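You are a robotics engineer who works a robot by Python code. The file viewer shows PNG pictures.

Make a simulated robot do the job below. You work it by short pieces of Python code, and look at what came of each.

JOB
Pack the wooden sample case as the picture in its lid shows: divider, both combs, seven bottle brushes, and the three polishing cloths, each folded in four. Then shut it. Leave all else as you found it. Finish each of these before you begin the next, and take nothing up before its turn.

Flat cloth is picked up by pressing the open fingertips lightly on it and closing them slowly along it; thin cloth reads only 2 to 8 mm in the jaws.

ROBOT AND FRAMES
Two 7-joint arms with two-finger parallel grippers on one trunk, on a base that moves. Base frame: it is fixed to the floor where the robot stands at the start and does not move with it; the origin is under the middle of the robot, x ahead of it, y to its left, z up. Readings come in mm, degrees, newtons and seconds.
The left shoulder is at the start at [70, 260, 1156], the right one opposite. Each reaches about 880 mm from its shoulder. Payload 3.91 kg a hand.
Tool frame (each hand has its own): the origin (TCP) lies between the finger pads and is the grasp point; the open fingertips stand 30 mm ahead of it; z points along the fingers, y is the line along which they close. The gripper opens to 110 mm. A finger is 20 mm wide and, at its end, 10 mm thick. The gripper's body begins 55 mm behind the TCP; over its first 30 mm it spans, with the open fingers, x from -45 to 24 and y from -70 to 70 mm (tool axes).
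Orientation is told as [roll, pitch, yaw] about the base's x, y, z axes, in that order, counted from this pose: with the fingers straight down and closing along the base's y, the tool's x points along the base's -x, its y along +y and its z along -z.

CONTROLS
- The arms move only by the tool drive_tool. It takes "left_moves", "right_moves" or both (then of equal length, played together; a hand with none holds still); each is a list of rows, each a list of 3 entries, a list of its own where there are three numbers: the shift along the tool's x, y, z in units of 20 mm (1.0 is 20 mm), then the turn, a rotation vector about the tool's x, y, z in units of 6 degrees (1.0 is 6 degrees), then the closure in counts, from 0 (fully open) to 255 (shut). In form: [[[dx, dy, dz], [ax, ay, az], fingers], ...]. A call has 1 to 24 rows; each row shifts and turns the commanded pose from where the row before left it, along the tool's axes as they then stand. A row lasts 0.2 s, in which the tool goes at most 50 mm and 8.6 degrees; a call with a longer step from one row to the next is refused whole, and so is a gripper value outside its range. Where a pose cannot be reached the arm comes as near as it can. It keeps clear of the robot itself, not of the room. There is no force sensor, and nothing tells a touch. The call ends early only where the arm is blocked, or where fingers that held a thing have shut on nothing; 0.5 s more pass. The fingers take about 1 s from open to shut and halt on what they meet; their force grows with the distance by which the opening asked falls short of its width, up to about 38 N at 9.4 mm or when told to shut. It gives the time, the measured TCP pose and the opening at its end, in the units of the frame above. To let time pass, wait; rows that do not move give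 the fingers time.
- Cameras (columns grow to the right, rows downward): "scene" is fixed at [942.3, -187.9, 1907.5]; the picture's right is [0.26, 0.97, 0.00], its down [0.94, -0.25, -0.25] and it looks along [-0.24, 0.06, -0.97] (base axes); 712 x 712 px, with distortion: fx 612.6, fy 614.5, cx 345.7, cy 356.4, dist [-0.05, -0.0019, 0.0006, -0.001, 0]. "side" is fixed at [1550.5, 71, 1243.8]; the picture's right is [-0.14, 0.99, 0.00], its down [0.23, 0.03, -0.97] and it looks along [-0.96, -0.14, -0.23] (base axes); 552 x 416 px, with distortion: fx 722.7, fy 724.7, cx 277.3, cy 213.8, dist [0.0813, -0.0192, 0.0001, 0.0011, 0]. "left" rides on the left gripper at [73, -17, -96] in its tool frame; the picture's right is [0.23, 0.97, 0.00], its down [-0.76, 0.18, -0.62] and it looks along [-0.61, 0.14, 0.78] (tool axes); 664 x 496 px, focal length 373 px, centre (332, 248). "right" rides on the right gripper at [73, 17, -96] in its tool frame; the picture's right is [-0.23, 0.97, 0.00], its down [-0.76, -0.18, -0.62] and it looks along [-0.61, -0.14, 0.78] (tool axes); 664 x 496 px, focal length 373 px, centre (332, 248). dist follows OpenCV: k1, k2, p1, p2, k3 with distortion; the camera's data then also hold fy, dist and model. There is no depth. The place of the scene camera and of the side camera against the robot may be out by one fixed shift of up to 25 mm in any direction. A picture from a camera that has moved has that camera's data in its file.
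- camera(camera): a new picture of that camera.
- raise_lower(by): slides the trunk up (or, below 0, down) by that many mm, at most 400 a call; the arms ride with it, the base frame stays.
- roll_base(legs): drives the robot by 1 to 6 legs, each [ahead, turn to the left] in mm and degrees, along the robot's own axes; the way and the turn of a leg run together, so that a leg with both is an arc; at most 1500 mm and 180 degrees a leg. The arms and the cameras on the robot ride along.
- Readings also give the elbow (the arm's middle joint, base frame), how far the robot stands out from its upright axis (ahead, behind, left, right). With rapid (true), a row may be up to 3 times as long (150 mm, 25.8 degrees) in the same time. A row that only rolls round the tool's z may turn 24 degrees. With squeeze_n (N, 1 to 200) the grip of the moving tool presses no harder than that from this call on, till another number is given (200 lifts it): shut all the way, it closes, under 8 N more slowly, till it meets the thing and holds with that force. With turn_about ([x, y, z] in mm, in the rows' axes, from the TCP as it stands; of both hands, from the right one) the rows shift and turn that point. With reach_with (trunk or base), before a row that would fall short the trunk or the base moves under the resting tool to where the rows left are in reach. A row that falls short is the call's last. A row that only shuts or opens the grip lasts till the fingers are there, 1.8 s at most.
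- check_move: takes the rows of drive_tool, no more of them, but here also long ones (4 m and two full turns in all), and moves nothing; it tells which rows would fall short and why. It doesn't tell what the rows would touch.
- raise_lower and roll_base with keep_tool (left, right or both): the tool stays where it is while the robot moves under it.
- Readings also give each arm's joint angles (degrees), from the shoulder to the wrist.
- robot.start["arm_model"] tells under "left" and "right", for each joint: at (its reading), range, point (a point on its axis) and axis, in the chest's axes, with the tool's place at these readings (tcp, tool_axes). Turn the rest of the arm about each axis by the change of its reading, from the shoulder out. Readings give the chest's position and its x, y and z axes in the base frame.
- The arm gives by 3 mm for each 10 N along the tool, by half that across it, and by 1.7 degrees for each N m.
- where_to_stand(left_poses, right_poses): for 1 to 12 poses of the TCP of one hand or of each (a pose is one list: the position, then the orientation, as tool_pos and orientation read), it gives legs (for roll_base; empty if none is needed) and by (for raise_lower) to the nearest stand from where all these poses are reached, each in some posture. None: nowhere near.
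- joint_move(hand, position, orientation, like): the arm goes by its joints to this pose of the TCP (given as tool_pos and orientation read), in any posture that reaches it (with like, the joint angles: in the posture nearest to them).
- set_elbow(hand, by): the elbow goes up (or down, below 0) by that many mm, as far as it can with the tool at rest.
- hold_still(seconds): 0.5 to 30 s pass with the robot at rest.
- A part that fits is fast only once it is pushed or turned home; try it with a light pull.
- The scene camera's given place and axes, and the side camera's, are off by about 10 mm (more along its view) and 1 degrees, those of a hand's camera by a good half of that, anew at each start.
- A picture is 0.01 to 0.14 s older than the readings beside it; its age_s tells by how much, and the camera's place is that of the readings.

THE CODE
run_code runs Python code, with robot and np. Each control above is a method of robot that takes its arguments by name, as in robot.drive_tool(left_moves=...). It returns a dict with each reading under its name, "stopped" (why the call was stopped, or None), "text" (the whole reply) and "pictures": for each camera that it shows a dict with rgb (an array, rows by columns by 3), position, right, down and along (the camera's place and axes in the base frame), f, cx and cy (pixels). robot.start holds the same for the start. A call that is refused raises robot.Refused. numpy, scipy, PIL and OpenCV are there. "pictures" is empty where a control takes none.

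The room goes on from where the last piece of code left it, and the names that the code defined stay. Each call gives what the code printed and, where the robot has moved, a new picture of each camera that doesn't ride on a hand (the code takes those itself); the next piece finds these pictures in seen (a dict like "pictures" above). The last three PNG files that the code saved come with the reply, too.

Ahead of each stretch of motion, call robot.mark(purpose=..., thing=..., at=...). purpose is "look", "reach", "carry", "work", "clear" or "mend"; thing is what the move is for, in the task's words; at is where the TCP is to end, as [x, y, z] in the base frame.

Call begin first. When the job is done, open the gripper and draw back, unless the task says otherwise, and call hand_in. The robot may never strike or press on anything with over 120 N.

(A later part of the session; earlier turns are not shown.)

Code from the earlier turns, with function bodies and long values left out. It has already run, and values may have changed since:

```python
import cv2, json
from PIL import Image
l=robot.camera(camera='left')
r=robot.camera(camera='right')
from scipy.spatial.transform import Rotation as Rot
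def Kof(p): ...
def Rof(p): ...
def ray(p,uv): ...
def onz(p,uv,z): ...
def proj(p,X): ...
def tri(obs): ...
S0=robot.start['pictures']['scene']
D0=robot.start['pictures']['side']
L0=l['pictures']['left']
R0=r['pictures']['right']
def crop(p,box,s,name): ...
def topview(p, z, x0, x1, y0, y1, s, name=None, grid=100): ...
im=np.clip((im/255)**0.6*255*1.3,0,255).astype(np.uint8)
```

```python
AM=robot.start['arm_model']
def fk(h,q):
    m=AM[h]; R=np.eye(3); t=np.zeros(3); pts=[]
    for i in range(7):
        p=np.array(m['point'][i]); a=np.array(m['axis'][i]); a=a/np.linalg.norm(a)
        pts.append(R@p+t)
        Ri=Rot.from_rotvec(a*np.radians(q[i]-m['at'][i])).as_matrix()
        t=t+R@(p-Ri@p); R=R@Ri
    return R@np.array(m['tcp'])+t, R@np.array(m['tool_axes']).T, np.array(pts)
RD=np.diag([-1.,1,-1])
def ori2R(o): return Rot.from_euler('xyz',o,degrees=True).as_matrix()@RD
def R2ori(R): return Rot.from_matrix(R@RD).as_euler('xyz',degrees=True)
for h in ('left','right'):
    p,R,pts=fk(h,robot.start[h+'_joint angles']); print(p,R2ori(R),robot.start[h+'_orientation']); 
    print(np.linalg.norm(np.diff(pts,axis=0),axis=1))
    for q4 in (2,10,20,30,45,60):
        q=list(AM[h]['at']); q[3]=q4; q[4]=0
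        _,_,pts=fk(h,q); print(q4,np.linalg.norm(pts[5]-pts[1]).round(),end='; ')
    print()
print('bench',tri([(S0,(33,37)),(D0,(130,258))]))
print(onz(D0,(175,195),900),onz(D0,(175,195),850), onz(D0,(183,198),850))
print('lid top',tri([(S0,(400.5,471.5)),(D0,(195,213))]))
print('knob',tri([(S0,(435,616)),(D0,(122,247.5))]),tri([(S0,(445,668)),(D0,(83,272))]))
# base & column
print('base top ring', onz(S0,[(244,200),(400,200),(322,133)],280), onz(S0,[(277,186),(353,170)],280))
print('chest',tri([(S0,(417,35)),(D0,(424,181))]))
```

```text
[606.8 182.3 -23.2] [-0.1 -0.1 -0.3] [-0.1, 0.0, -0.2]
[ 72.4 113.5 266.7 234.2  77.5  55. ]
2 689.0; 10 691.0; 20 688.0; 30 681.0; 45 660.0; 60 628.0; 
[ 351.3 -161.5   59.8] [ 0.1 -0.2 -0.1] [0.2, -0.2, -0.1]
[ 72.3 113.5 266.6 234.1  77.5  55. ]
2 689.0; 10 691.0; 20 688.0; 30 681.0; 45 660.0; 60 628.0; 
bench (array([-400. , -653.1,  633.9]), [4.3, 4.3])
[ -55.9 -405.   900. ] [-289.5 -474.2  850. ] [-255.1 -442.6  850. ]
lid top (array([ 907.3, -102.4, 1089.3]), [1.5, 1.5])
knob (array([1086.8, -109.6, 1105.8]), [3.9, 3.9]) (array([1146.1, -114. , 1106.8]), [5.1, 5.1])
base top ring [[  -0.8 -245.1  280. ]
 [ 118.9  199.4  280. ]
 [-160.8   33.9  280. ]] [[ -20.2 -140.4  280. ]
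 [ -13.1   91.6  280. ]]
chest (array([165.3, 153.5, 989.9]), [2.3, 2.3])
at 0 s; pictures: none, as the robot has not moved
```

```python
from scipy.optimize import least_squares
TH=np.radians(-4.7); O=np.array([378.,-612.])
def T2B(u,v,z=None):
    p=O+u*np.array([np.cos(TH),np.sin(TH)])+v*np.array([-np.sin(TH),np.cos(TH)])
    return p if z is None else np.r_[p,z]
def B2T(p):
    d=np.array(p[:2])-O
    r=np.array([d@[np.cos(TH),np.sin(TH)],d@[-np.sin(TH),np.cos(TH)]])
    return r if len(p)==2 else np.r_[r,p[2]]
def ik(h,p,R,q0,w=0.02):
    lo,hi=np.array(AM[h]['range']).T
    q0=np.clip(q0,lo+1.01,hi-1.01)
    def f(q):
        pp,RR,_=fk(h,q)
        return np.r_[pp-p,200*Rot.from_matrix(RR@R.T).as_rotvec(),w*(q-q0)]
    s=least_squares(f,q0,bounds=(lo+1,hi-1),max_nfev=60)
    return s.x,np.linalg.norm(s.fun[:6])
def tryst(h,stand,cz,poses):
    u,v,hd=stand; c,s=np.cos(np.radians(hd)),np.sin(np.radians(hd)); Rc=np.array([[c,-s,0],[s,c,0],[0,0,1]])
    q=np.array(AM[h]['at'])
    for n,P,o in poses:
        p=Rc.T@(np.array(P)-[u,v,cz]); R=Rc.T@ori2R(o)
        q,e=ik(h,p,R,q); print(' ',n,round(e,1),q.round(0),'elbow',fk(h,q)[2][3].round())
for n,uv,z in [('div',(268,404),860),('comb1',(228,414),860),('comb2',(250,410),860),('yel',(297,312),840),('pink',(329,441),840),('caseFL',(236,511),860),('caseBL',(351,490),860),('divF',(267,670),860),('divB',(373,648),860),('blueFL',(88,631),795),('blueBL',(239,605),795)]:
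    print(n,B2T(onz(S0,uv,z)+[0,12,0]))
P=[('divpick',(310,375,880),(0,0,0)),('divplace',(750,390,880),(0,0,90)),('comb',(310,295,870),(0,0,0)),('combpl',(630,410,870),(0,0,0)),('yel',(160,460,855),(0,0,94)),('pur',(735,350,860),(0,0,90)),('hi',(160,460,960),(0,0,94)),('hi2',(750,390,980),(0,0,90))]
for st in [(620,-190,90),(660,-170,90),(620,-190,84)]:
    print(st); tryst('left',st,1156,P)
```

```text
div [319.8 381.8 860. ]
comb1 [324.7 311.1 860. ]
comb2 [324.6 349.5 860. ]
yel [156.8 457.5 840. ]
pink [399.1 474.6 840. ]
caseFL [488.3 302.3 860. ]
caseBL [488.7 496.8 860. ]
divF [739.6 315.9 860. ]
divB [737.5 486.7 860. ]
blueFL [640.2  12.7 795. ]
blueBL [642.2 274.3 795. ]
(620, -190, 90)
  divpick 0.0 [ 116.   26. -146.   94.  -45.   20.   65.] elbow [393. 410. 130.]
  divplace 25.4 [  96.  -22. -111.   46.  -71.   19.  161.] elbow [409.  92.  25.]
  comb 0.0 [ 111.   39. -129.  112.  -61.    6.   69.] elbow [365. 481.  91.]
  combpl 0.0 [ 102.  -13. -127.   59.  -60.   30.   75.] elbow [430. 153.  56.]
  yel 0.0 [  95.   29. -125.   41.  -71.   27.  109.] elbow [413. 422.  12.]
  pur 5.3 [  91.  -22. -103.   47.  -80.    9.  160.] elbow [409.  90.   0.]
  hi 0.0 [ 106.   28. -128.   40.  -81.   33.  104.] elbow [409. 413.  74.]
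  hi2 25.4 [ 111.  -22. -119.   52.  -65.   37.  170.] elbow [392.  93. 111.]
(660, -170, 90)
  divpick 0.0 [ 117.   33. -146.   98.  -47.   18.   61.] elbow [373. 449. 128.]
  divplace 0.0 [  98.  -22. -116.   49.  -72.   24.  163.] elbow [410.  95.  36.]
  comb 0.0 [ 114.   45. -134.  115.  -59.    5.   65.] elbow [338. 511.  97.]
  combpl 0.0 [ 103.   -4. -123.   72.  -60.   23.   78.] elbow [439. 207.  69.]
  yel 0.0 [  96.   35. -126.   44.  -70.   26.  107.] elbow [396. 454.  17.]
  pur 0.0 [  94.  -14. -104.   65.  -78.    9.  170.] elbow [429. 139.  15.]
  hi 0.0 [ 110.   33. -137.   48.  -73.   36.  108.] elbow [388. 447.  91.]
  hi2 0.0 [ 108.  -22. -111.   47.  -81.   31.  159.] elbow [396.  92.  96.]
(620, -190, 84)
  divpick 0.0 [ 118.   36. -146.  101.  -49.   16.   65.] elbow [360. 469. 127.]
  divplace 0.2 [  99.  -22. -124.   44.  -69.   32.  165.] elbow [410.  94.  35.]
  comb 0.0 [ 119.   44. -143.  118.  -53.    4.   72.] elbow [331. 509. 118.]
  combpl 0.0 [ 105.   -4. -131.   71.  -54.   27.   84.] elbow [438. 212.  80.]
  yel 0.0 [ 101.   41. -132.   57.  -64.   25.  119.] elbow [367. 493.  37.]
  pur 0.0 [  95.  -14. -109.   60.  -75.   14.  171.] elbow [430. 142.  21.]
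  hi 0.0 [ 112.   41. -132.   56.  -76.   29.  113.] elbow [358. 488.  95.]
  hi2 0.3 [ 112.  -22. -128.   49.  -66.   45.  170.] elbow [393.  96. 113.]
at 0 s; pictures: none, as the robot has not moved
```

```python
def st(r):
    print(r['stopped'],'| t',r.get('clock'))
    for h in ('left','right'):
        print(h,r[h+'_tool_pos'],r[h+'_orientation'],r[h+'_opening'],r[h+'_joint angles'],r[h+'_elbow'])
    b=r['robot x, y, heading']; print('base',b,'table',B2T(b[:2]),round(b[2]-np.degrees(TH),1),'chest',r['chest position'],r['stands out'])
robot.mark(purpose='reach',thing='divider',at=list(T2B(320,380,1000)))
r=robot.roll_base(legs=[[0,85.5],[-527,0],[-597,90]])
st(r)
ST=r
for c in ('left','right'):
    Image.fromarray(robot.camera(camera=c)['pictures'][c]['rgb']).save(c+'.png')
```

```text
None | t 10.9
left [-290.7, -1069.5, 1132.0] [-0.1, 0.0, 176.9] 110.0 [130.9, 6.9, -132.1, 68.1, -74.2, 50.5, 142.5] [-59.0, -1181.0, 1388.0]
right [-18.3, -738.8, 1215.7] [0.2, -0.2, 177.1] 110.0 [151.5, 26.2, -101.9, 120.9, -73.0, 55.0, -172.4] [101.0, -505.0, 1462.0]
base [321.9, -915.8, 177.2] table [ -31.  -307.4] 181.9 chest [324.5, -917.4, 1155.2] [660.0, 280.0, 360.0, 470.0]
at 11 s; pictures: scene, side, left.png, right.png
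```

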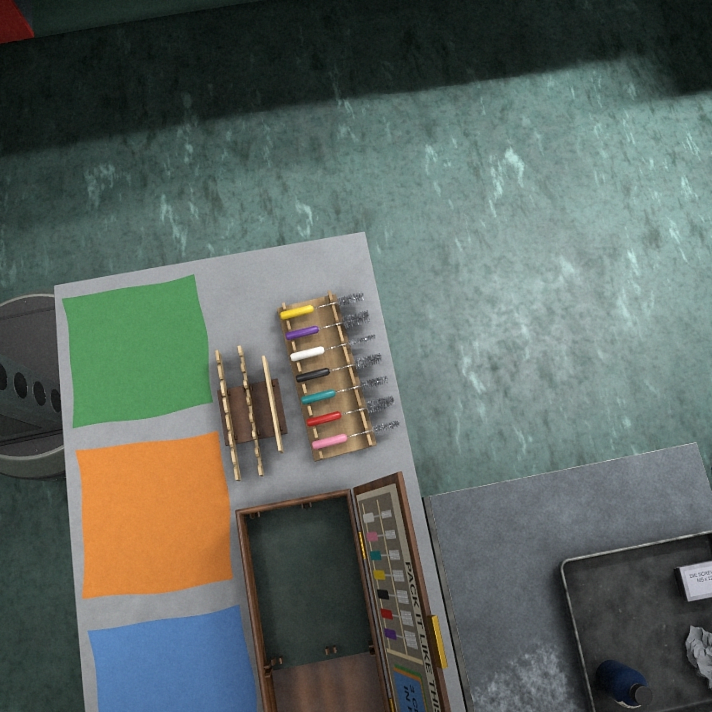

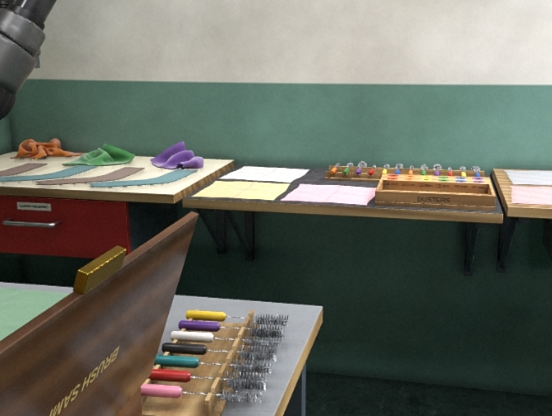

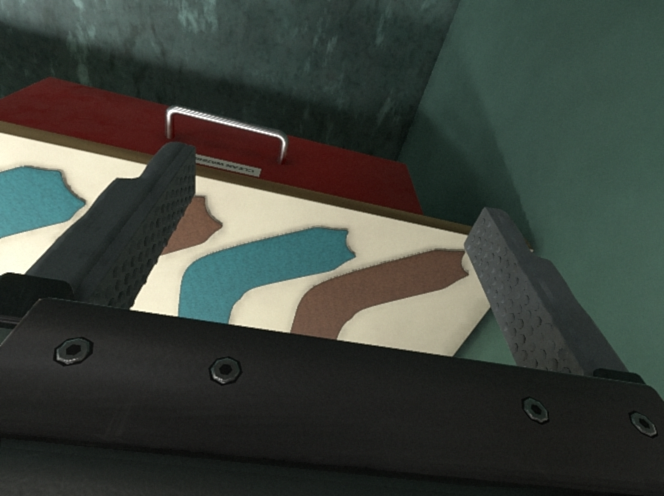

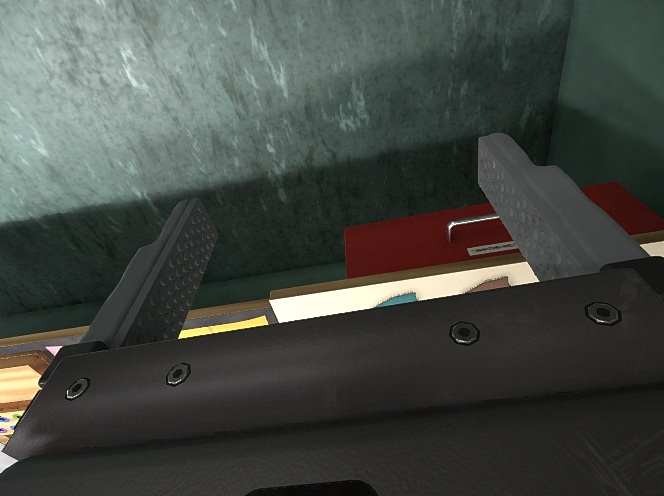

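```python
S1=seen['scene']; D1=seen['side']
robot.mark(purpose='reach',thing='divider',at=list(T2B(320,380,1000)))
r=robot.roll_base(legs=[[-710,0],[0,-93]])
st(r); ST=r
PICS={}
def cam(c,name=None,save=True):
    r=robot.camera(camera=c); p=r['pictures'][c]
    if name:
        PICS[name]=p
        p['cam']=c
        if c in('left','right'):
            p['tp']=np.array(ST[c+'_tool_pos']); p['to']=np.array(ST[c+'_orientation']); p['open']=ST[c+'_opening']
        if save: Image.fromarray(p['rgb']).resize((p['rgb'].shape[1]*2,p['rgb'].shape[0]*2),Image.BICUBIC).save(name+'.png')
    return p
cam('left','L1');cam('right','R1');
print(robot.camera(camera='left').keys())
```

```text
None | t 18.9
left [869.6, -332.5, 1131.7] [-0.1, 0.1, 86.8] 110.0 [130.9, 6.9, -132.1, 67.9, -74.3, 50.5, 142.4] [758.0, -565.0, 1387.0]
right [1199.9, -605.6, 1215.0] [0.2, -0.1, 87.0] 110.0 [151.5, 26.2, -101.9, 121.0, -73.0, 55.0, -172.4] [1433.0, -726.0, 1462.0]
base [1020.0, -943.7, 87.0] table [ 667. -278.] 91.7 chest [1020.5, -948.1, 1155.2] [660.0, 280.0, 360.0, 470.0]
dict_keys(['stopped', 'text', 'taken', 'pictures'])
at 19 s; pictures: scene, side, L1.png, R1.png
```

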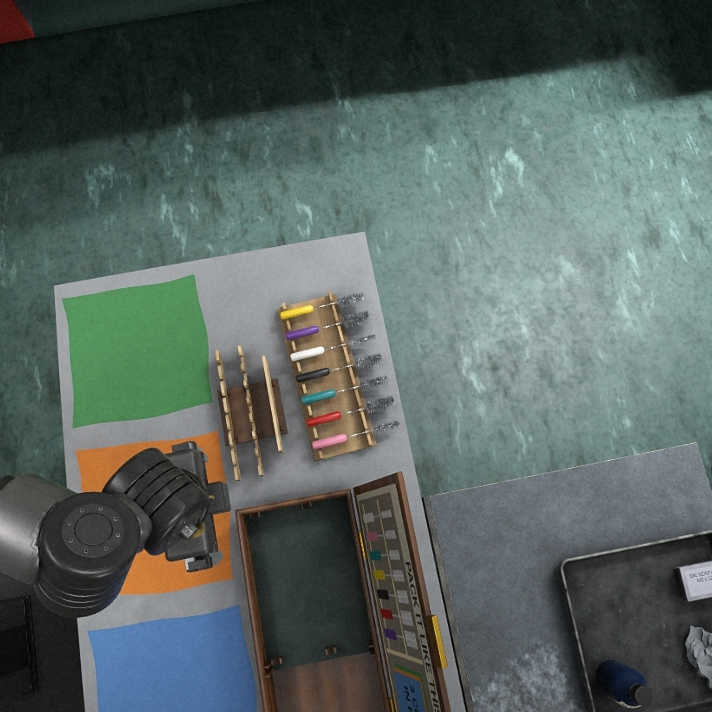

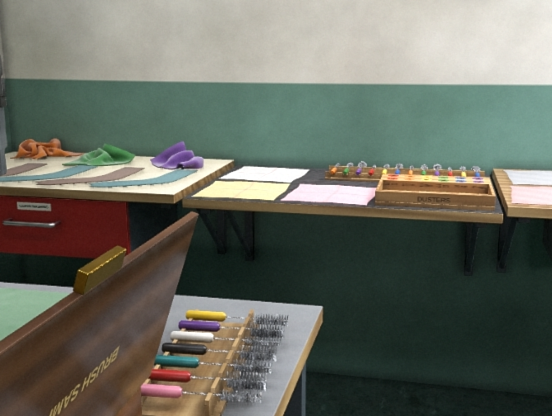

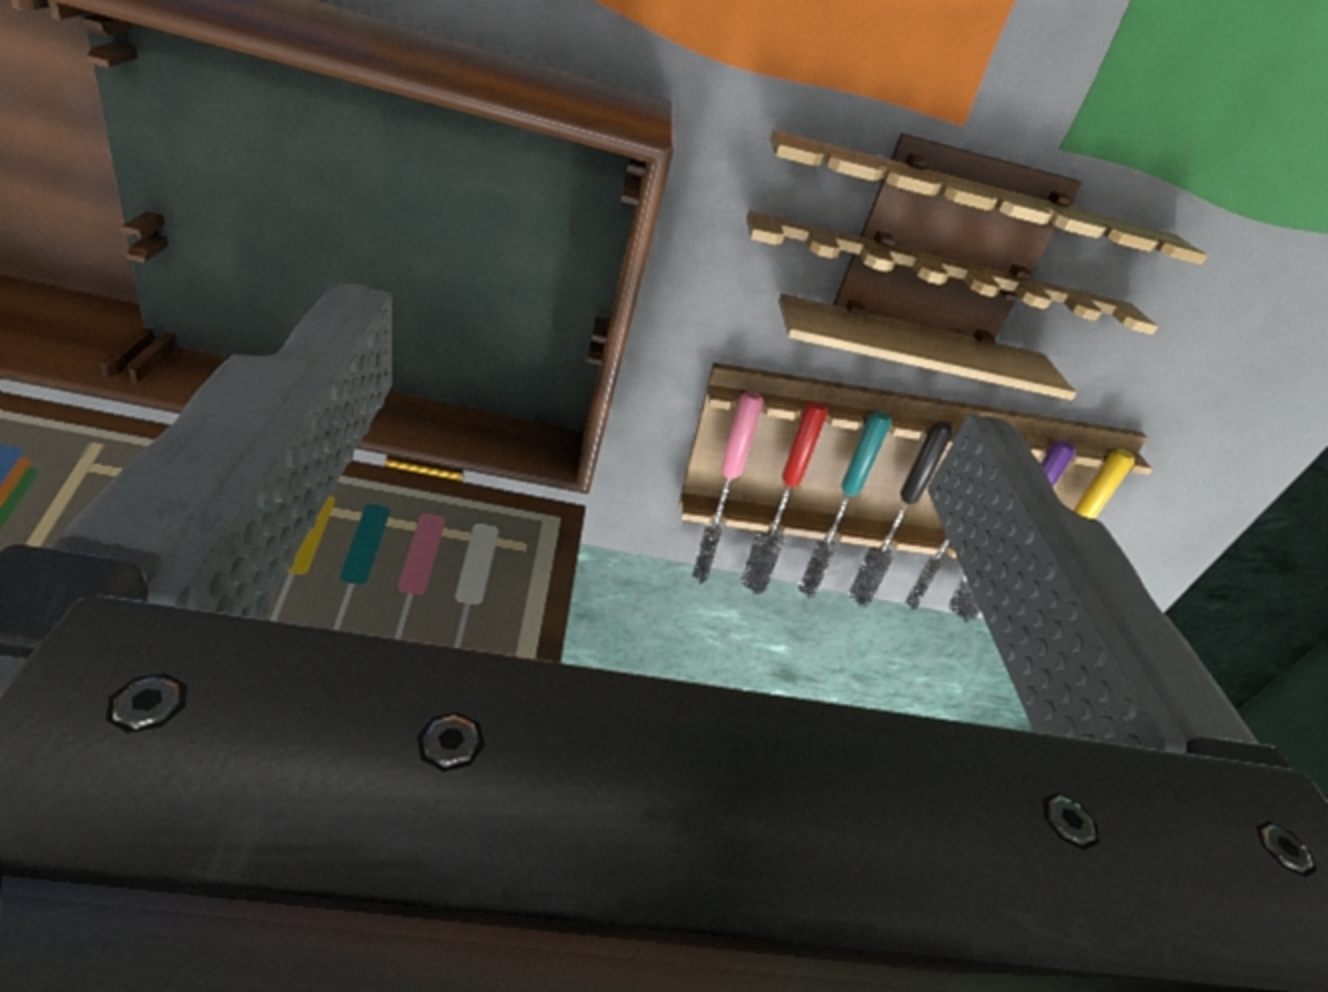

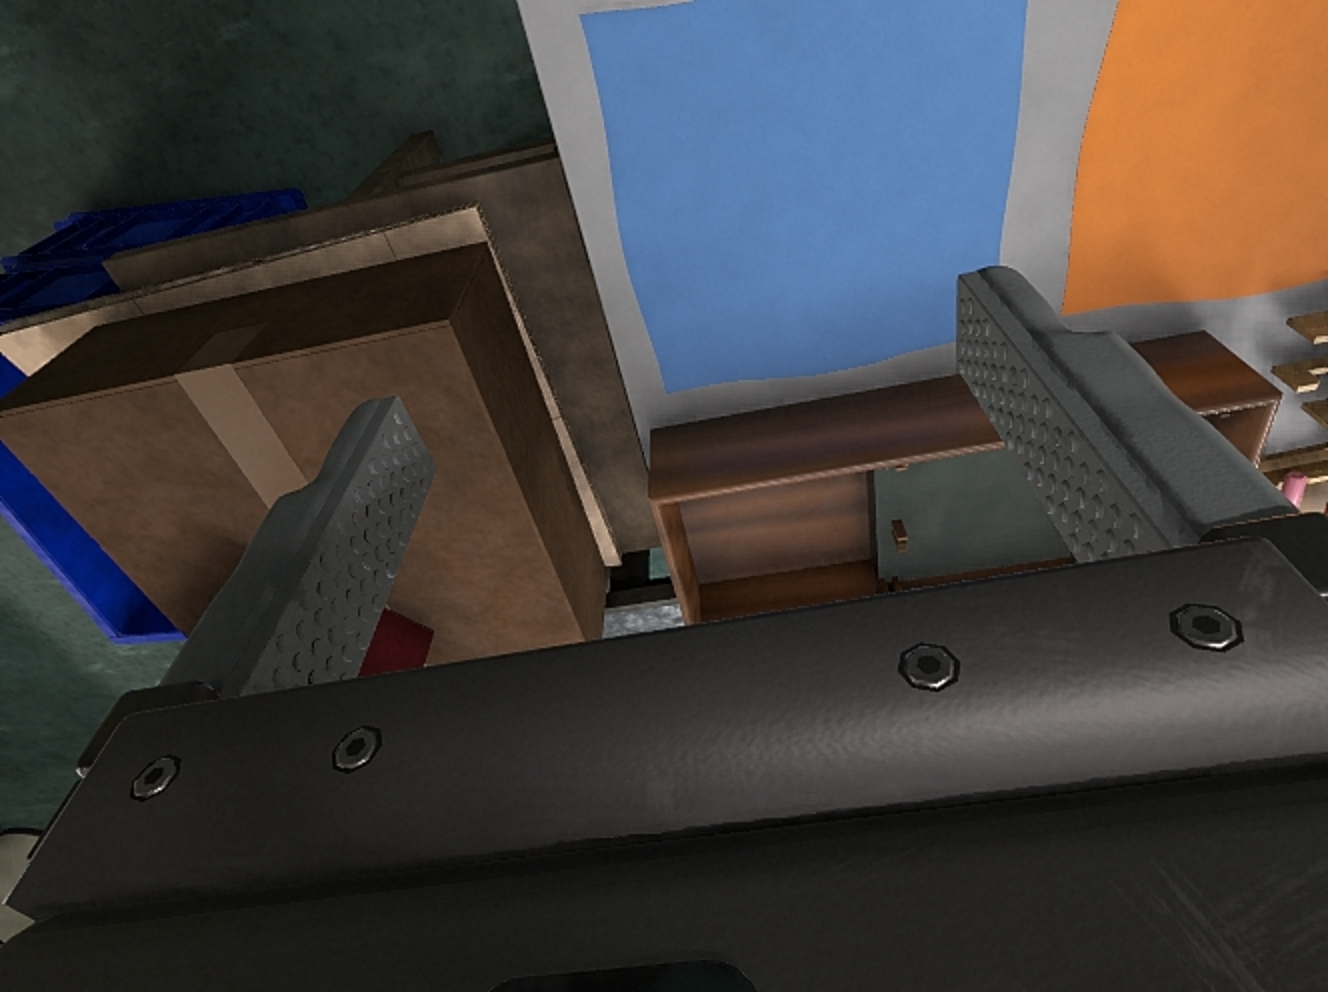

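```python
def toolpts(p,X):
    R=ori2R(p['to']); return np.array(X,float)@R.T+p['tp']
def zoom(p,c,half,s,pts=(),gamma=1.0,grid=True):
    x0,y0=int(round(c[0]))-half,int(round(c[1]))-half
    M=np.array([[s,0,(-x0+0.5)*s-0.5],[0,s,(-y0+0.5)*s-0.5]],float)
    im=cv2.warpAffine(p['rgb'],M,(2*half*s,2*half*s),flags=cv2.INTER_CUBIC)
    if gamma!=1: im=(255*(im/255.)**gamma).astype(np.uint8)
    im=np.ascontiguousarray(im)
    if grid:
        step=5 if half<=25 else 10 if half<=60 else 20
        for x in range(int(np.ceil(x0/step)*step),x0+2*half,step):
            X=int((x-x0+0.5)*s); cv2.line(im,(X,0),(X,8),(255,255,0),1); cv2.line(im,(X,im.shape[0]-8),(X,im.shape[0]),(255,255,0),1)
            if x%(2*step)==0: cv2.putText(im,str(x),(X-12,20),0,0.4,(255,255,0),1)
        for y in range(int(np.ceil(y0/step)*step),y0+2*half,step):
            Y=int((y-y0+0.5)*s); cv2.line(im,(0,Y),(8,Y),(255,255,0),1); cv2.line(im,(im.shape[1]-8,Y),(im.shape[1],Y),(255,255,0),1)
            if y%(2*step)==0: cv2.putText(im,str(y),(10,Y+4),0,0.4,(255,255,0),1)
    for q in pts:
        X,Y=(q[0]-x0+0.5)*s-0.5,(q[1]-y0+0.5)*s-0.5
        if abs(X)<5000 and abs(Y)<5000: cv2.circle(im,(int(round(X)),int(round(Y))),3,(255,0,0),1)
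    return im
def sheet(ims,cols,name):
    while len(ims)%cols: ims=ims+[np.zeros_like(ims[0])]
    Image.fromarray(np.vstack([np.hstack([np.pad(i,((0,3),(0,3),(0,0))) for i in ims[k:k+cols]]) for k in range(0,len(ims),cols)])).save(name)
L0.update(cam='left',tp=np.array(robot.start['left_tool_pos']),to=np.array(robot.start['left_orientation']),open=110);R0.update(cam='right',tp=np.array(robot.start['right_tool_pos']),to=np.array(robot.start['right_orientation']),open=110)
PICS['L0']=L0;PICS['R0']=R0;PICS['S']=S1;PICS['D']=D1;S1['cam']='scene';D1['cam']='side'
ims=[]
for p in (L0,R0):
    for sg in (-1,1):
        F=[(10,55*sg,30),(-10,55*sg,30),(10,65*sg,30),(-10,65*sg,30),(10,55*sg,0),(-10,55*sg,0)]
        uv=proj(p,toolpts(p,F)); print(uv.round(1).tolist())
        ims.append(zoom(p,uv[:2].mean(0)+[10*sg,12],45,8,uv,0.7))
sheet(ims,2,'a.png')
for k in ('L0','L1','R0','R1'):
    p=PICS[k]; R=ori2R(p['to']); print(k,(R.T@(p['position']-p['tp'])).round(2).tolist(),(Rof(p)@R).round(4).tolist())
f=onz(R0,(379,9),0); print(f,B2T(f)); f=onz(R0,(225,38),0); print(f,B2T(f))
o=D1['position']; d=ray(D1,(303.5,400)); 
for x in (440,460,480,500): print(B2T(o+d*(x-o[0])/d[0]))
print('table right end',B2T(onz(PICS['R1'],(260,0),795)),B2T(onz(PICS['R1'],(319,215),795)))
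```

```text
[[190.7, 144.1], [190.9, 192.2], [161.4, 137.9], [164.1, 187.0], [160.1, 185.9], [163.4, 239.2]]
[[476.5, 204.5], [454.9, 243.3], [499.5, 209.3], [476.4, 247.5], [503.7, 252.5], [476.0, 293.8]]
[[192.8, 202.8], [214.1, 241.9], [169.7, 207.6], [192.5, 246.0], [166.3, 250.7], [193.7, 292.3]]
[[480.5, 142.2], [479.7, 190.8], [510.1, 136.0], [506.7, 185.5], [512.7, 184.0], [508.4, 237.8]]
L0 [73.54, -18.32, -95.97] [[0.2268, 0.9739, 0.0011], [-0.7609, 0.1779, -0.624], [-0.608, 0.1408, 0.7814]]
L1 [74.19, -16.12, -95.84] [[0.2274, 0.9737, 0.0015], [-0.7616, 0.1788, -0.6228], [-0.6068, 0.1405, 0.7824]]
R0 [73.29, 16.21, -95.8] [[-0.2269, 0.9739, 0.0011], [-0.7608, -0.1765, -0.6244], [-0.608, -0.1425, 0.7811]]
R1 [73.44, 17.71, -95.67] [[-0.228, 0.9737, 0.0023], [-0.7616, -0.1768, -0.6236], [-0.6067, -0.1439, 0.7819]]
[448.  -37.5   0. ] [ 22.7 578.3   0. ]
[ 414.1 -514.4    0. ] [ 28.  100.3   0. ]
[ 15.5 568.7 662.1]
[ 35.2 572.4 672.6]
[ 55.  576.2 683.1]
[ 74.7 579.9 693.6]
table right end [893.2  27.3 795. ] [891.8 330.7 795. ]
at 19 s; pictures: a.png
```

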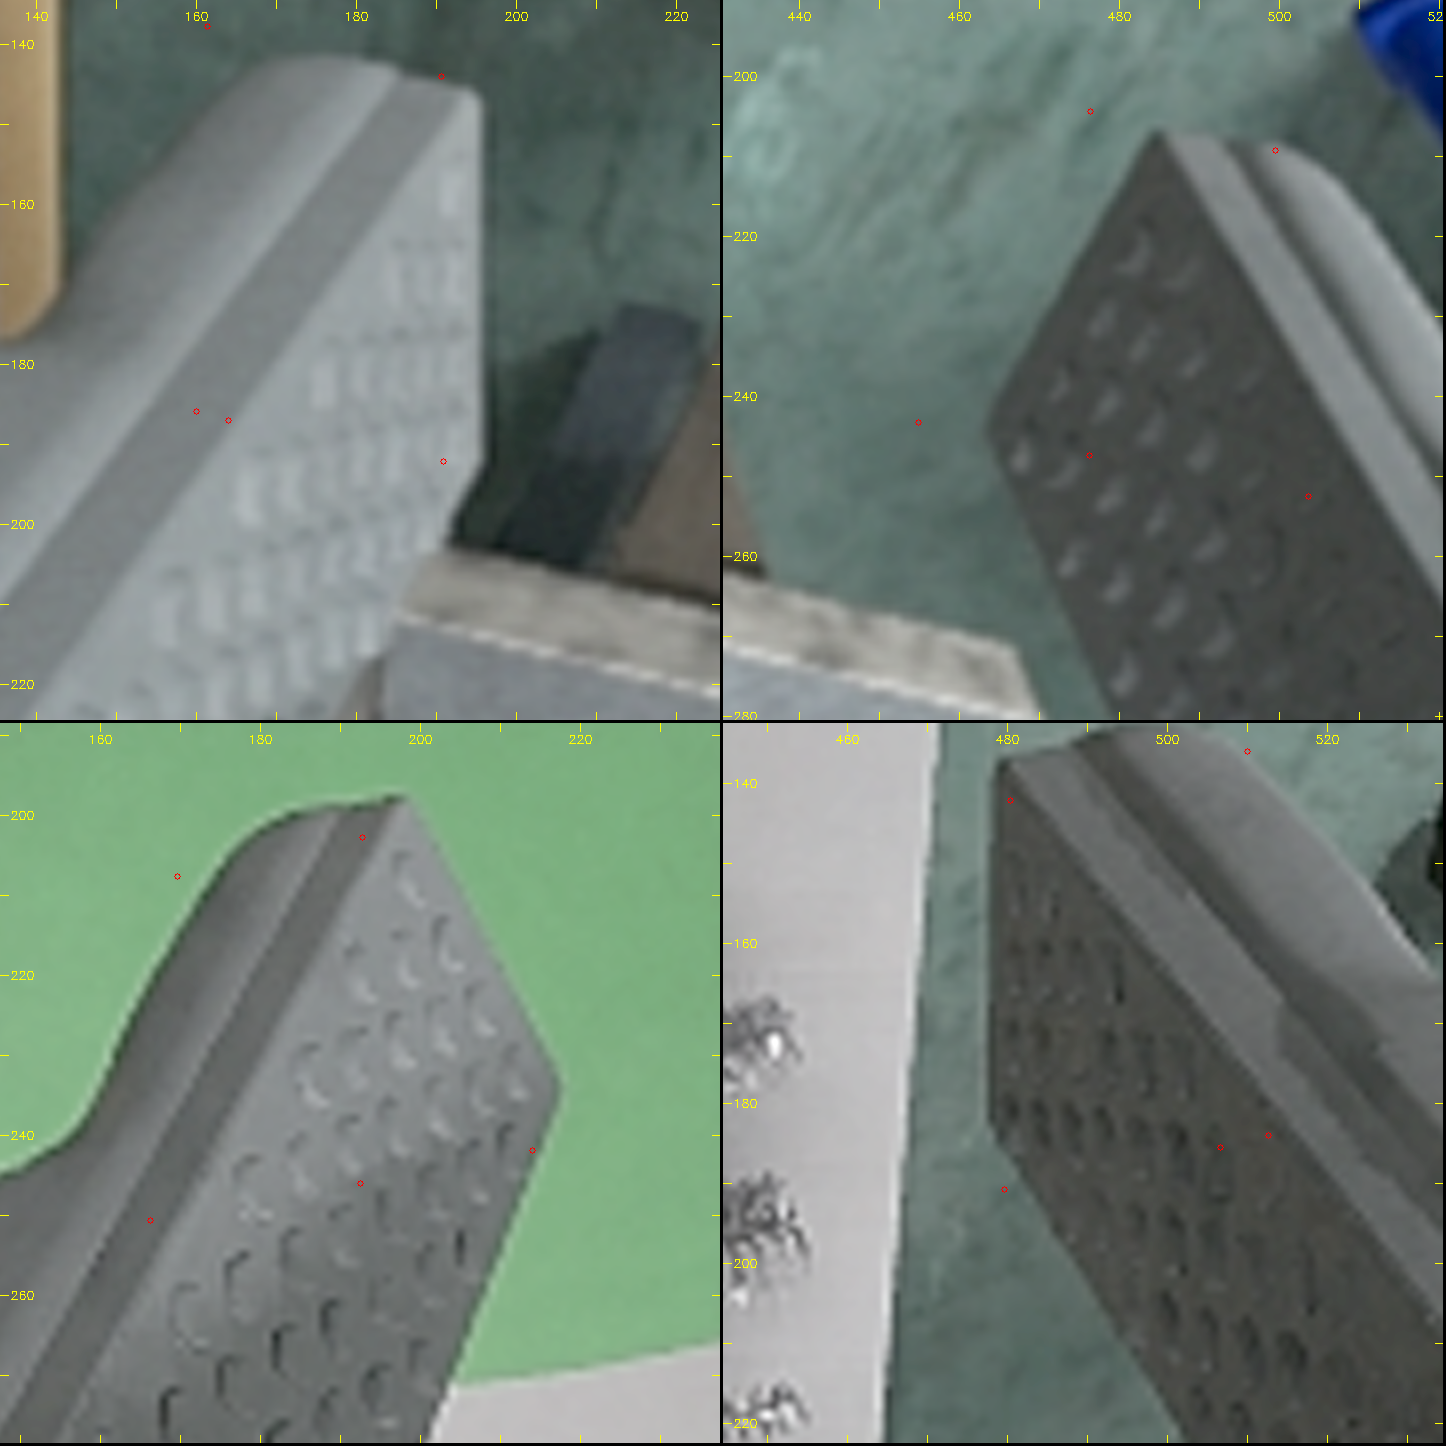

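```python
def multi(items,name,half=14,s=10,cols=5,gamma=0.75):
    ims=[]
    for lab,k,c in items:
        im=zoom(PICS[k],c,half,s,[c],gamma); cv2.putText(im,lab+' '+k,(40,im.shape[0]-14),0,0.5,(0,255,255),1); ims.append(im)
    sheet(ims,cols,name)
OBS={
'tBL':{'S':(364.5,232.5),'R0':(476.5,57),'D':(322,307)},
'tFL':{'S':(54,285.5),'R0':(31,131)},
'g1':{'S':(62,298.5),'R0':(52,151)},
'g2':{'S':(194.5,274.5),'R0':(224,123)},
'g3':{'S':(212,403),'R0':(272,260),'L1':(530,74)},
'o2':{'S':(217.5,431),'R0':(282,281.5),'L1':(483,62)},
'o3':{'S':(232.5,578.5),'R1':(531,157)},
'b2':{'S':(239,605)},
'cFL':{'S':(235.5,510.5),'L1':(335,75),'R1':(641,198)},
'cBL':{'S':(350.5,489.5),'L1':(294,246)},
'brA':{'S':(313.5,460.5),'L1':(357,183)},
'brB':{'S':(375.5,445),'L1':(341,259)},
'brC':{'S':(277,310),'L1':(572,218),'R0':(339,173)},
'rkA':{'S':(226,446),'L1':(451,67)},
'rkB':{'S':(217.5,390),'L1':(540,91)},
'rkC':{'S':(278,379),'R0':(339,245)},
'rkD':{'S':(287,433),'R0':(347,285.5),'L1':(418,150)},
}
items=[(n,k,c) for n,d in OBS.items() for k,c in d.items()]
print(len(items))
multi(items[:20],'a.png');multi(items[20:],'b.png')
```

```text
39
at 19 s; pictures: a.png, b.png
```

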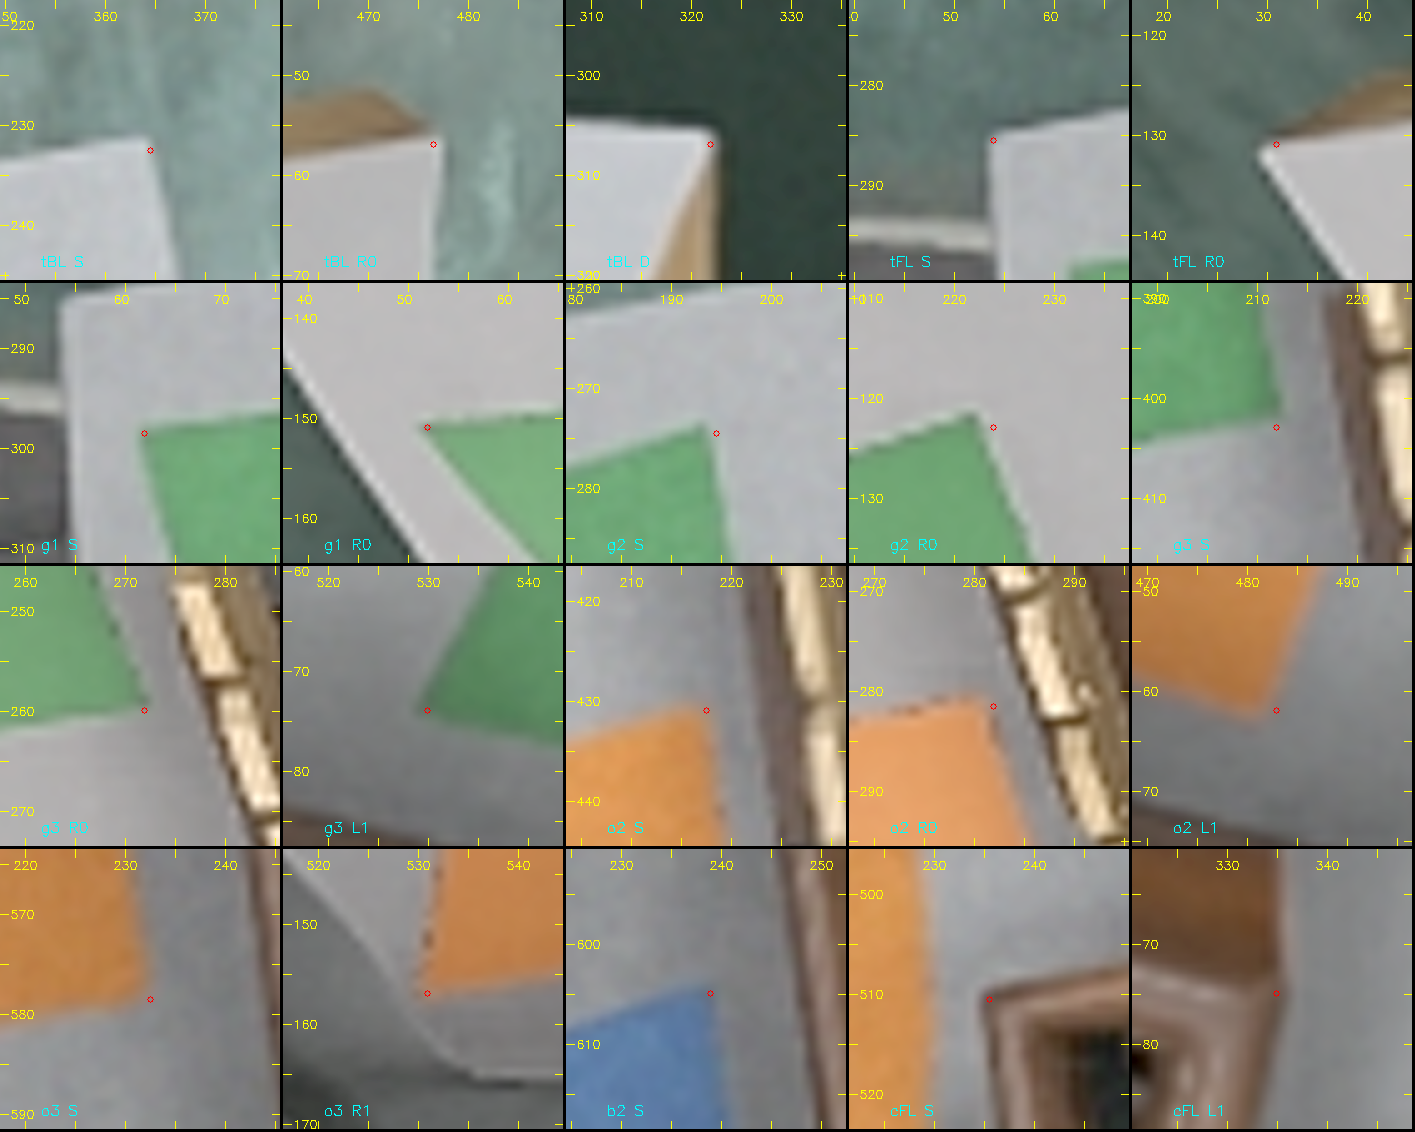

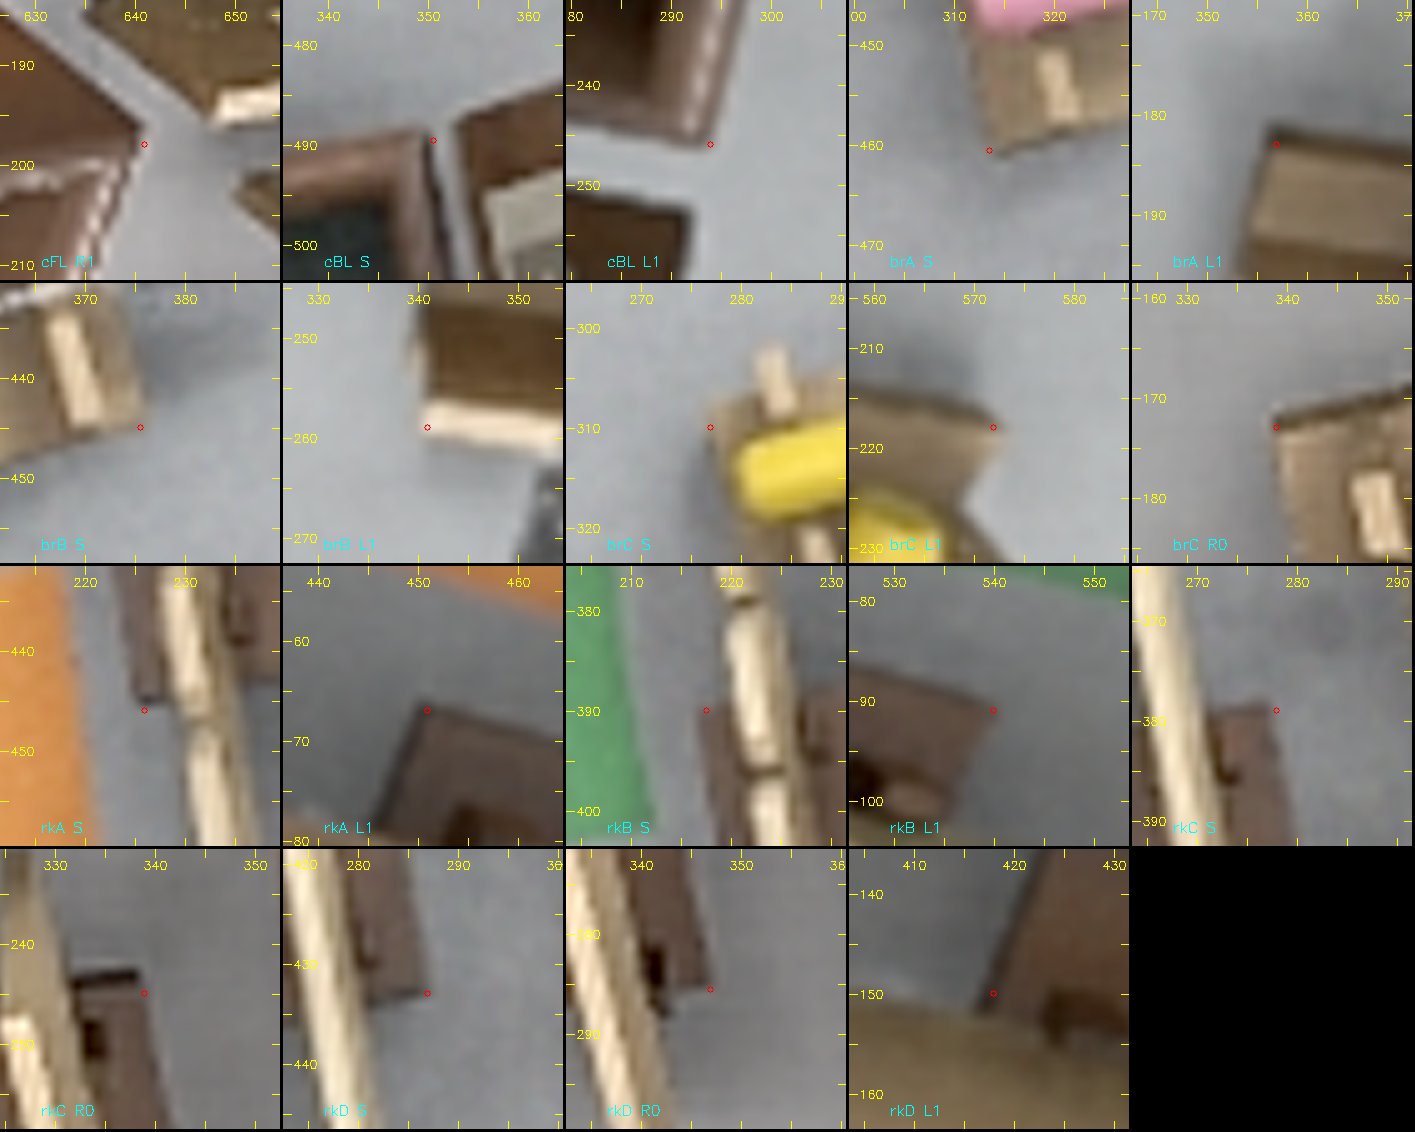

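```python
OBS={
'tBL':{'S':(364.0,231.0),'R0':(477.6,55.7),'D':(322.6,305.6)},
'tFL':{'S':(53.4,284.7),'R0':(28.8,131.0)},
'g1':{'S':(61.2,297.5),'R0':(51.2,150.7)},
'g2':{'S':(193.8,273.5),'R0':(222.4,121.4)},
'g3':{'S':(212.6,401.8),'R0':(272.5,259.5),'L1':(528.7,74.3)},
'o2':{'S':(217.7,430.1),'R0':(280.9,280.3),'L1':(481.7,62.8)},
'o3':{'S':(232.2,578.0),'R1':(529.8,157.1)},
'cFL':{'S':(234.6,509.7),'L1':(335.9,75.2),'R1':(641,196.8)},
'cBL':{'S':(349.5,488.3),'L1':(293.4,246.2)},
'brA':{'S':(313.8,461.2),'L1':(355.9,183)},
'brC':{'S':(276.6,307.0),'L1':(572.8,218.5),'R0':(338.6,173.3)},
'rkA':{'S':(225.3,445.6),'L1':(451.3,66.6)},
'rkB':{'S':(216.4,389.3),'L1':(540.2,91)},
'rkC':{'S':(276.8,377.9),'R0':(338.3,243.8)},
'rkD':{'S':(287,432.8),'R0':(347,285.6)},
}
ZG={'tBL':'t','tFL':'t','g1':'c','g2':'c','g3':'c','o2':'c','o3':'c','cFL':'rim','cBL':'rim','rkA':'rk','rkB':'rk','rkC':'rk','rkD':'rk'}
FING={'left':[((10,-55,30),(195.7,145.7)),((-10,-55,30),(196.0,192.3)),((10,55,30),(484.8,206.3)),((-10,55,30),(463.2,243.8))],
 'right':[((10,-55,30),(198.2,197.2)),((-10,-55,30),(217.8,234.2)),((10,55,30),(478.6,136.5)),((-10,55,30),(477.6,183.5))]}
def nomcam(h):
    s=1 if h=='left' else -1
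    R=np.array([[0.2271*s,0.9738,0.0],[-0.7612,0.1775*s,-0.6236],[-0.6074,0.1416*s,0.7817]])
    U,_,Vt=np.linalg.svd(R); return np.array([73.4,-17.1*s,-95.9]),U@Vt
CAL={k:np.zeros(6) for k in ('left','right','scene','side')}
DP={}
def cor(p,cal=None,dp=None):
    c=(cal or CAL)[p['cam']]; R=Rof(p); U,_,Vt=np.linalg.svd(R); R=U@Vt
    q=dict(p); pos=np.array(p['position'],float)+c[:3]@R
    R2=Rot.from_rotvec(np.radians(c[3:6])).as_matrix()@R
    if dp is not None:
        pos=pos+dp[:3]; R2=R2@Rot.from_rotvec(np.radians(dp[3:])).as_matrix().T
    q['position']=pos; q['right'],q['down'],q['along']=R2; return q
def toolcam(h,cal=None):
    t,R=nomcam(h); return cor(dict(cam=h,position=t,right=R[0],down=R[1],along=R[2],f=372.7,cx=332.,cy=248.),cal)
PTS={}
def BA(verbose=True,sp=0.6,sr=0.08):
    names=[n for n in OBS if len(OBS[n])>1]
    hk=sorted({k for n in names for k in OBS[n] if PICS[k]['cam'] in('left','right')})
    X0=np.array([tri([(cor(PICS[k]),c) for k,c in OBS[n].items()])[0] for n in names])
    cams=list(CAL)
    x0=np.r_[np.concatenate([CAL[c] for c in cams]),0,np.zeros(6*len(hk)),X0.ravel()]
    pk={}
    for i,n in enumerate(names):
        for k,c in OBS[n].items(): pk.setdefault(k,[]).append((i,c))
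    def un(x):
        cal={c:x[6*i:6*i+6] for i,c in enumerate(cams)}
        return cal,x[24],{k:x[25+6*i:31+6*i] for i,k in enumerate(hk)},x[25+6*len(hk):].reshape(-1,3)
    def f(x,det=False):
        cal,fw,dp,X=un(x); res=[];dd={}
        for k,l in pk.items():
            e=proj(cor(PICS[k],cal,dp.get(k)),X[[i for i,_ in l]])-np.array([c for _,c in l]); res.append(e.ravel()/0.4); dd[k]=[(names[i],e[j]) for j,(i,_) in enumerate(l)]
        for h in FING:
            P=np.array([a for a,_ in FING[h]],float); P[:,0]*=1+fw/10
            e=proj(toolcam(h,cal),P)-np.array([b for _,b in FING[h]]); res.append(e.ravel()/0.7); dd[h]=e
        res.append([fw/0.5])
        for c in cams: res.append(cal[c]/(np.array([5,5,5,.6,.6,.6]) if c in FING else np.array([20,20,20,1,1,1])))
        for k in hk: res.append(dp[k]/np.array([sp,sp,sp,sr,sr,sr]))
        for g in set(ZG.values()):
            z=np.array([X[i,2] for i,n in enumerate(names) if ZG.get(n)==g])
            if len(z)>1: res.append((z-z.mean())/0.3)
        zt=[X[i,2] for i,n in enumerate(names) if ZG.get(n)=='t'];zc=[X[i,2] for i,n in enumerate(names) if ZG.get(n)=='c']
        res.append([(np.mean(zc)-np.mean(zt)-1.5)/1.0])
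        return dd if det else np.concatenate(res)
    s=least_squares(f,x0,loss='soft_l1',f_scale=2,x_scale='jac')
    cal,fw,dp,X=un(s.x); CAL.update(cal); DP.update(dp); PTS.update(dict(zip(names,X)))
    if verbose:
        sd=np.sqrt(np.diag(np.linalg.inv(s.jac.T@s.jac)))
        print('cost',s.cost,'fw',fw)
        for i,c in enumerate(cams): print(c,cal[c].round(2).tolist(),sd[6*i:6*i+6].round(2).tolist())
        for k in hk: print(k,dp[k].round(2).tolist())
        for n in names: print(n,PTS[n],B2T(PTS[n]))
        dd=f(s.x,True)
        for k in pk:
            for n,e in dd[k]:
                if np.abs(e).max()>0.9: print('res',k,n,e)
        print(dd['left'].round(1).tolist(),dd['right'].round(1).tolist())
def C(k): return cor(PICS[k],None,DP.get(k))
BA()
zt=PTS['tBL'][2]
print('table right end',B2T(onz(C('R1'),(260,0),zt)),B2T(onz(C('R1'),(319,215),zt)))
print(B2T(onz(C('R0'),(379,9),0)),B2T(onz(C('R0'),(225,38),0)))
```

```text
cost 9.449633025978411 fw -0.3404636524795747
left [-4.4, -2.1, 1.59, 0.48, -0.15, -0.0] [0.58, 0.74, 0.38, 0.28, 0.19, 0.12]
right [-2.42, 2.76, -3.28, 0.27, -0.24, -0.22] [0.46, 0.54, 0.38, 0.2, 0.14, 0.12]
scene [11.9, -7.25, 24.85, -0.79, -0.19, 0.16] [4.34, 6.99, 2.48, 0.35, 0.24, 0.13]
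side [10.69, 3.22, -1.17, 0.18, -0.57, 0.06] [15.38, 14.73, 19.91, 0.69, 0.73, 1.0]
L1 [0.07, -0.24, 0.12, -0.0, 0.0, 0.02]
R0 [-0.05, 0.08, -0.19, 0.01, 0.02, -0.01]
R1 [-0.01, 0.14, 0.09, 0.03, 0.01, -0.01]
tBL [420.3   4.9 816.7] [ -8.4 618.3 816.7]
tFL [ 374.8 -590.3  816.7] [ -5.   21.3 816.7]
g1 [ 405.8 -578.8  818.3] [ 24.9  35.4 818.3]
g2 [ 423.1 -328.4  818.3] [ 21.7 286.3 818.3]
g3 [ 671.4 -343.3  818.3] [270.4 291.8 818.3]
o2 [ 723.  -345.   818.3] [322.  294.4 818.3]
o3 [ 970.  -372.7  818.3] [570.4 287.  818.3]
cFL [ 869.2 -330.1  907.6] [466.5 321.2 907.6]
cBL [ 883.3 -149.9  907.5] [465.8 501.9 907.5]
brA [ 819.5 -195.1  827. ] [405.8 451.7 827. ]
brC [ 531.2 -192.8  825.2] [118.3 430.3 825.2]
rkA [ 753.4 -337.2  823.2] [351.7 304.7 823.2]
rkB [ 653.7 -331.2  823.2] [251.8 302.5 823.2]
rkC [ 660.2 -222.7  823.2] [249.4 411.1 823.2]
rkD [ 760.  -228.3  823.2] [349.3 413.7 823.2]
[[0.4, -0.3], [-0.2, 0.2], [0.0, -0.0], [-0.3, 0.2]] [[-0.2, 0.1], [0.1, 0.4], [-0.1, 0.2], [0.2, -0.7]]
table right end [890.1  29.1 816.7] [889.3 323.4 816.7]
[ 29.8 583.2   0. ] [ 34.6 103.7   0. ]
at 19 s; pictures: none, as the robot has not moved
```

```python
def TT(obs):
    X,e=tri([(C(k),c) for k,c in obs.items()]); return B2T(X),e
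items=[('divR','S',(280.5,451)),('divR','L1',(394,167)),('divL','S',(263,356)),('divL','L1',(537,197)),('divL','R0',(326,248)),
('c1R','S',(237.5,480)),('c1R','L1',(388,75)),('c1L','S',(217,351)),('c1L','L1',(602,129)),('c1L','R0',(272,233)),
('c2R','S',(261,475)),('c2R','L1',(376,116)),('c2L','S',(239,346)),('c2L','L1',(578,164)),('c2L','R0',(297,229))]
multi(items,'a.png')
for n in ('divR','divL','c1R','c1L','c2R','c2L'):
    print(n,TT({k:c for m,k,c in items if m==n}))
print('pink',TT({'S':(329,441),'L1':(371,218)}),'yel',TT({'S':(297,312),'R0':(365,190),'D':(205,314)}))
print('slot back',TT({'S':(372,649),'L1':(62,186)}))
crop(PICS['L1'],(350,40,620,220),5,'b.png');crop(PICS['L1'],(0,0,340,260),4,'c.png')
```

```text
divR (array([383.3, 401.3, 870.7]), [1.2, 1.2])
divL (array([217.8, 395.6, 870. ]), [1.2, 1.2, 0.1])
c1R (array([416.1, 322.3, 851.8]), [0.7, 0.7])
c1L (array([189. , 315.8, 853.4]), [1.9, 1.9, 0.3])
c2R (array([414.5, 361.9, 850.9]), [1.0, 1.0])
c2L (array([187.2, 355.2, 853.7]), [1.6, 1.7, 0.3])
pink (array([378.5, 483. , 846.7]), [0.7, 0.7]) yel (array([140.9, 464.9, 844.8]), [1.1, 0.6, 1.2])
slot back (array([703.4, 493.4, 896.9]), [0.2, 0.2])
at 19 s; pictures: a.png, b.png, c.png
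```

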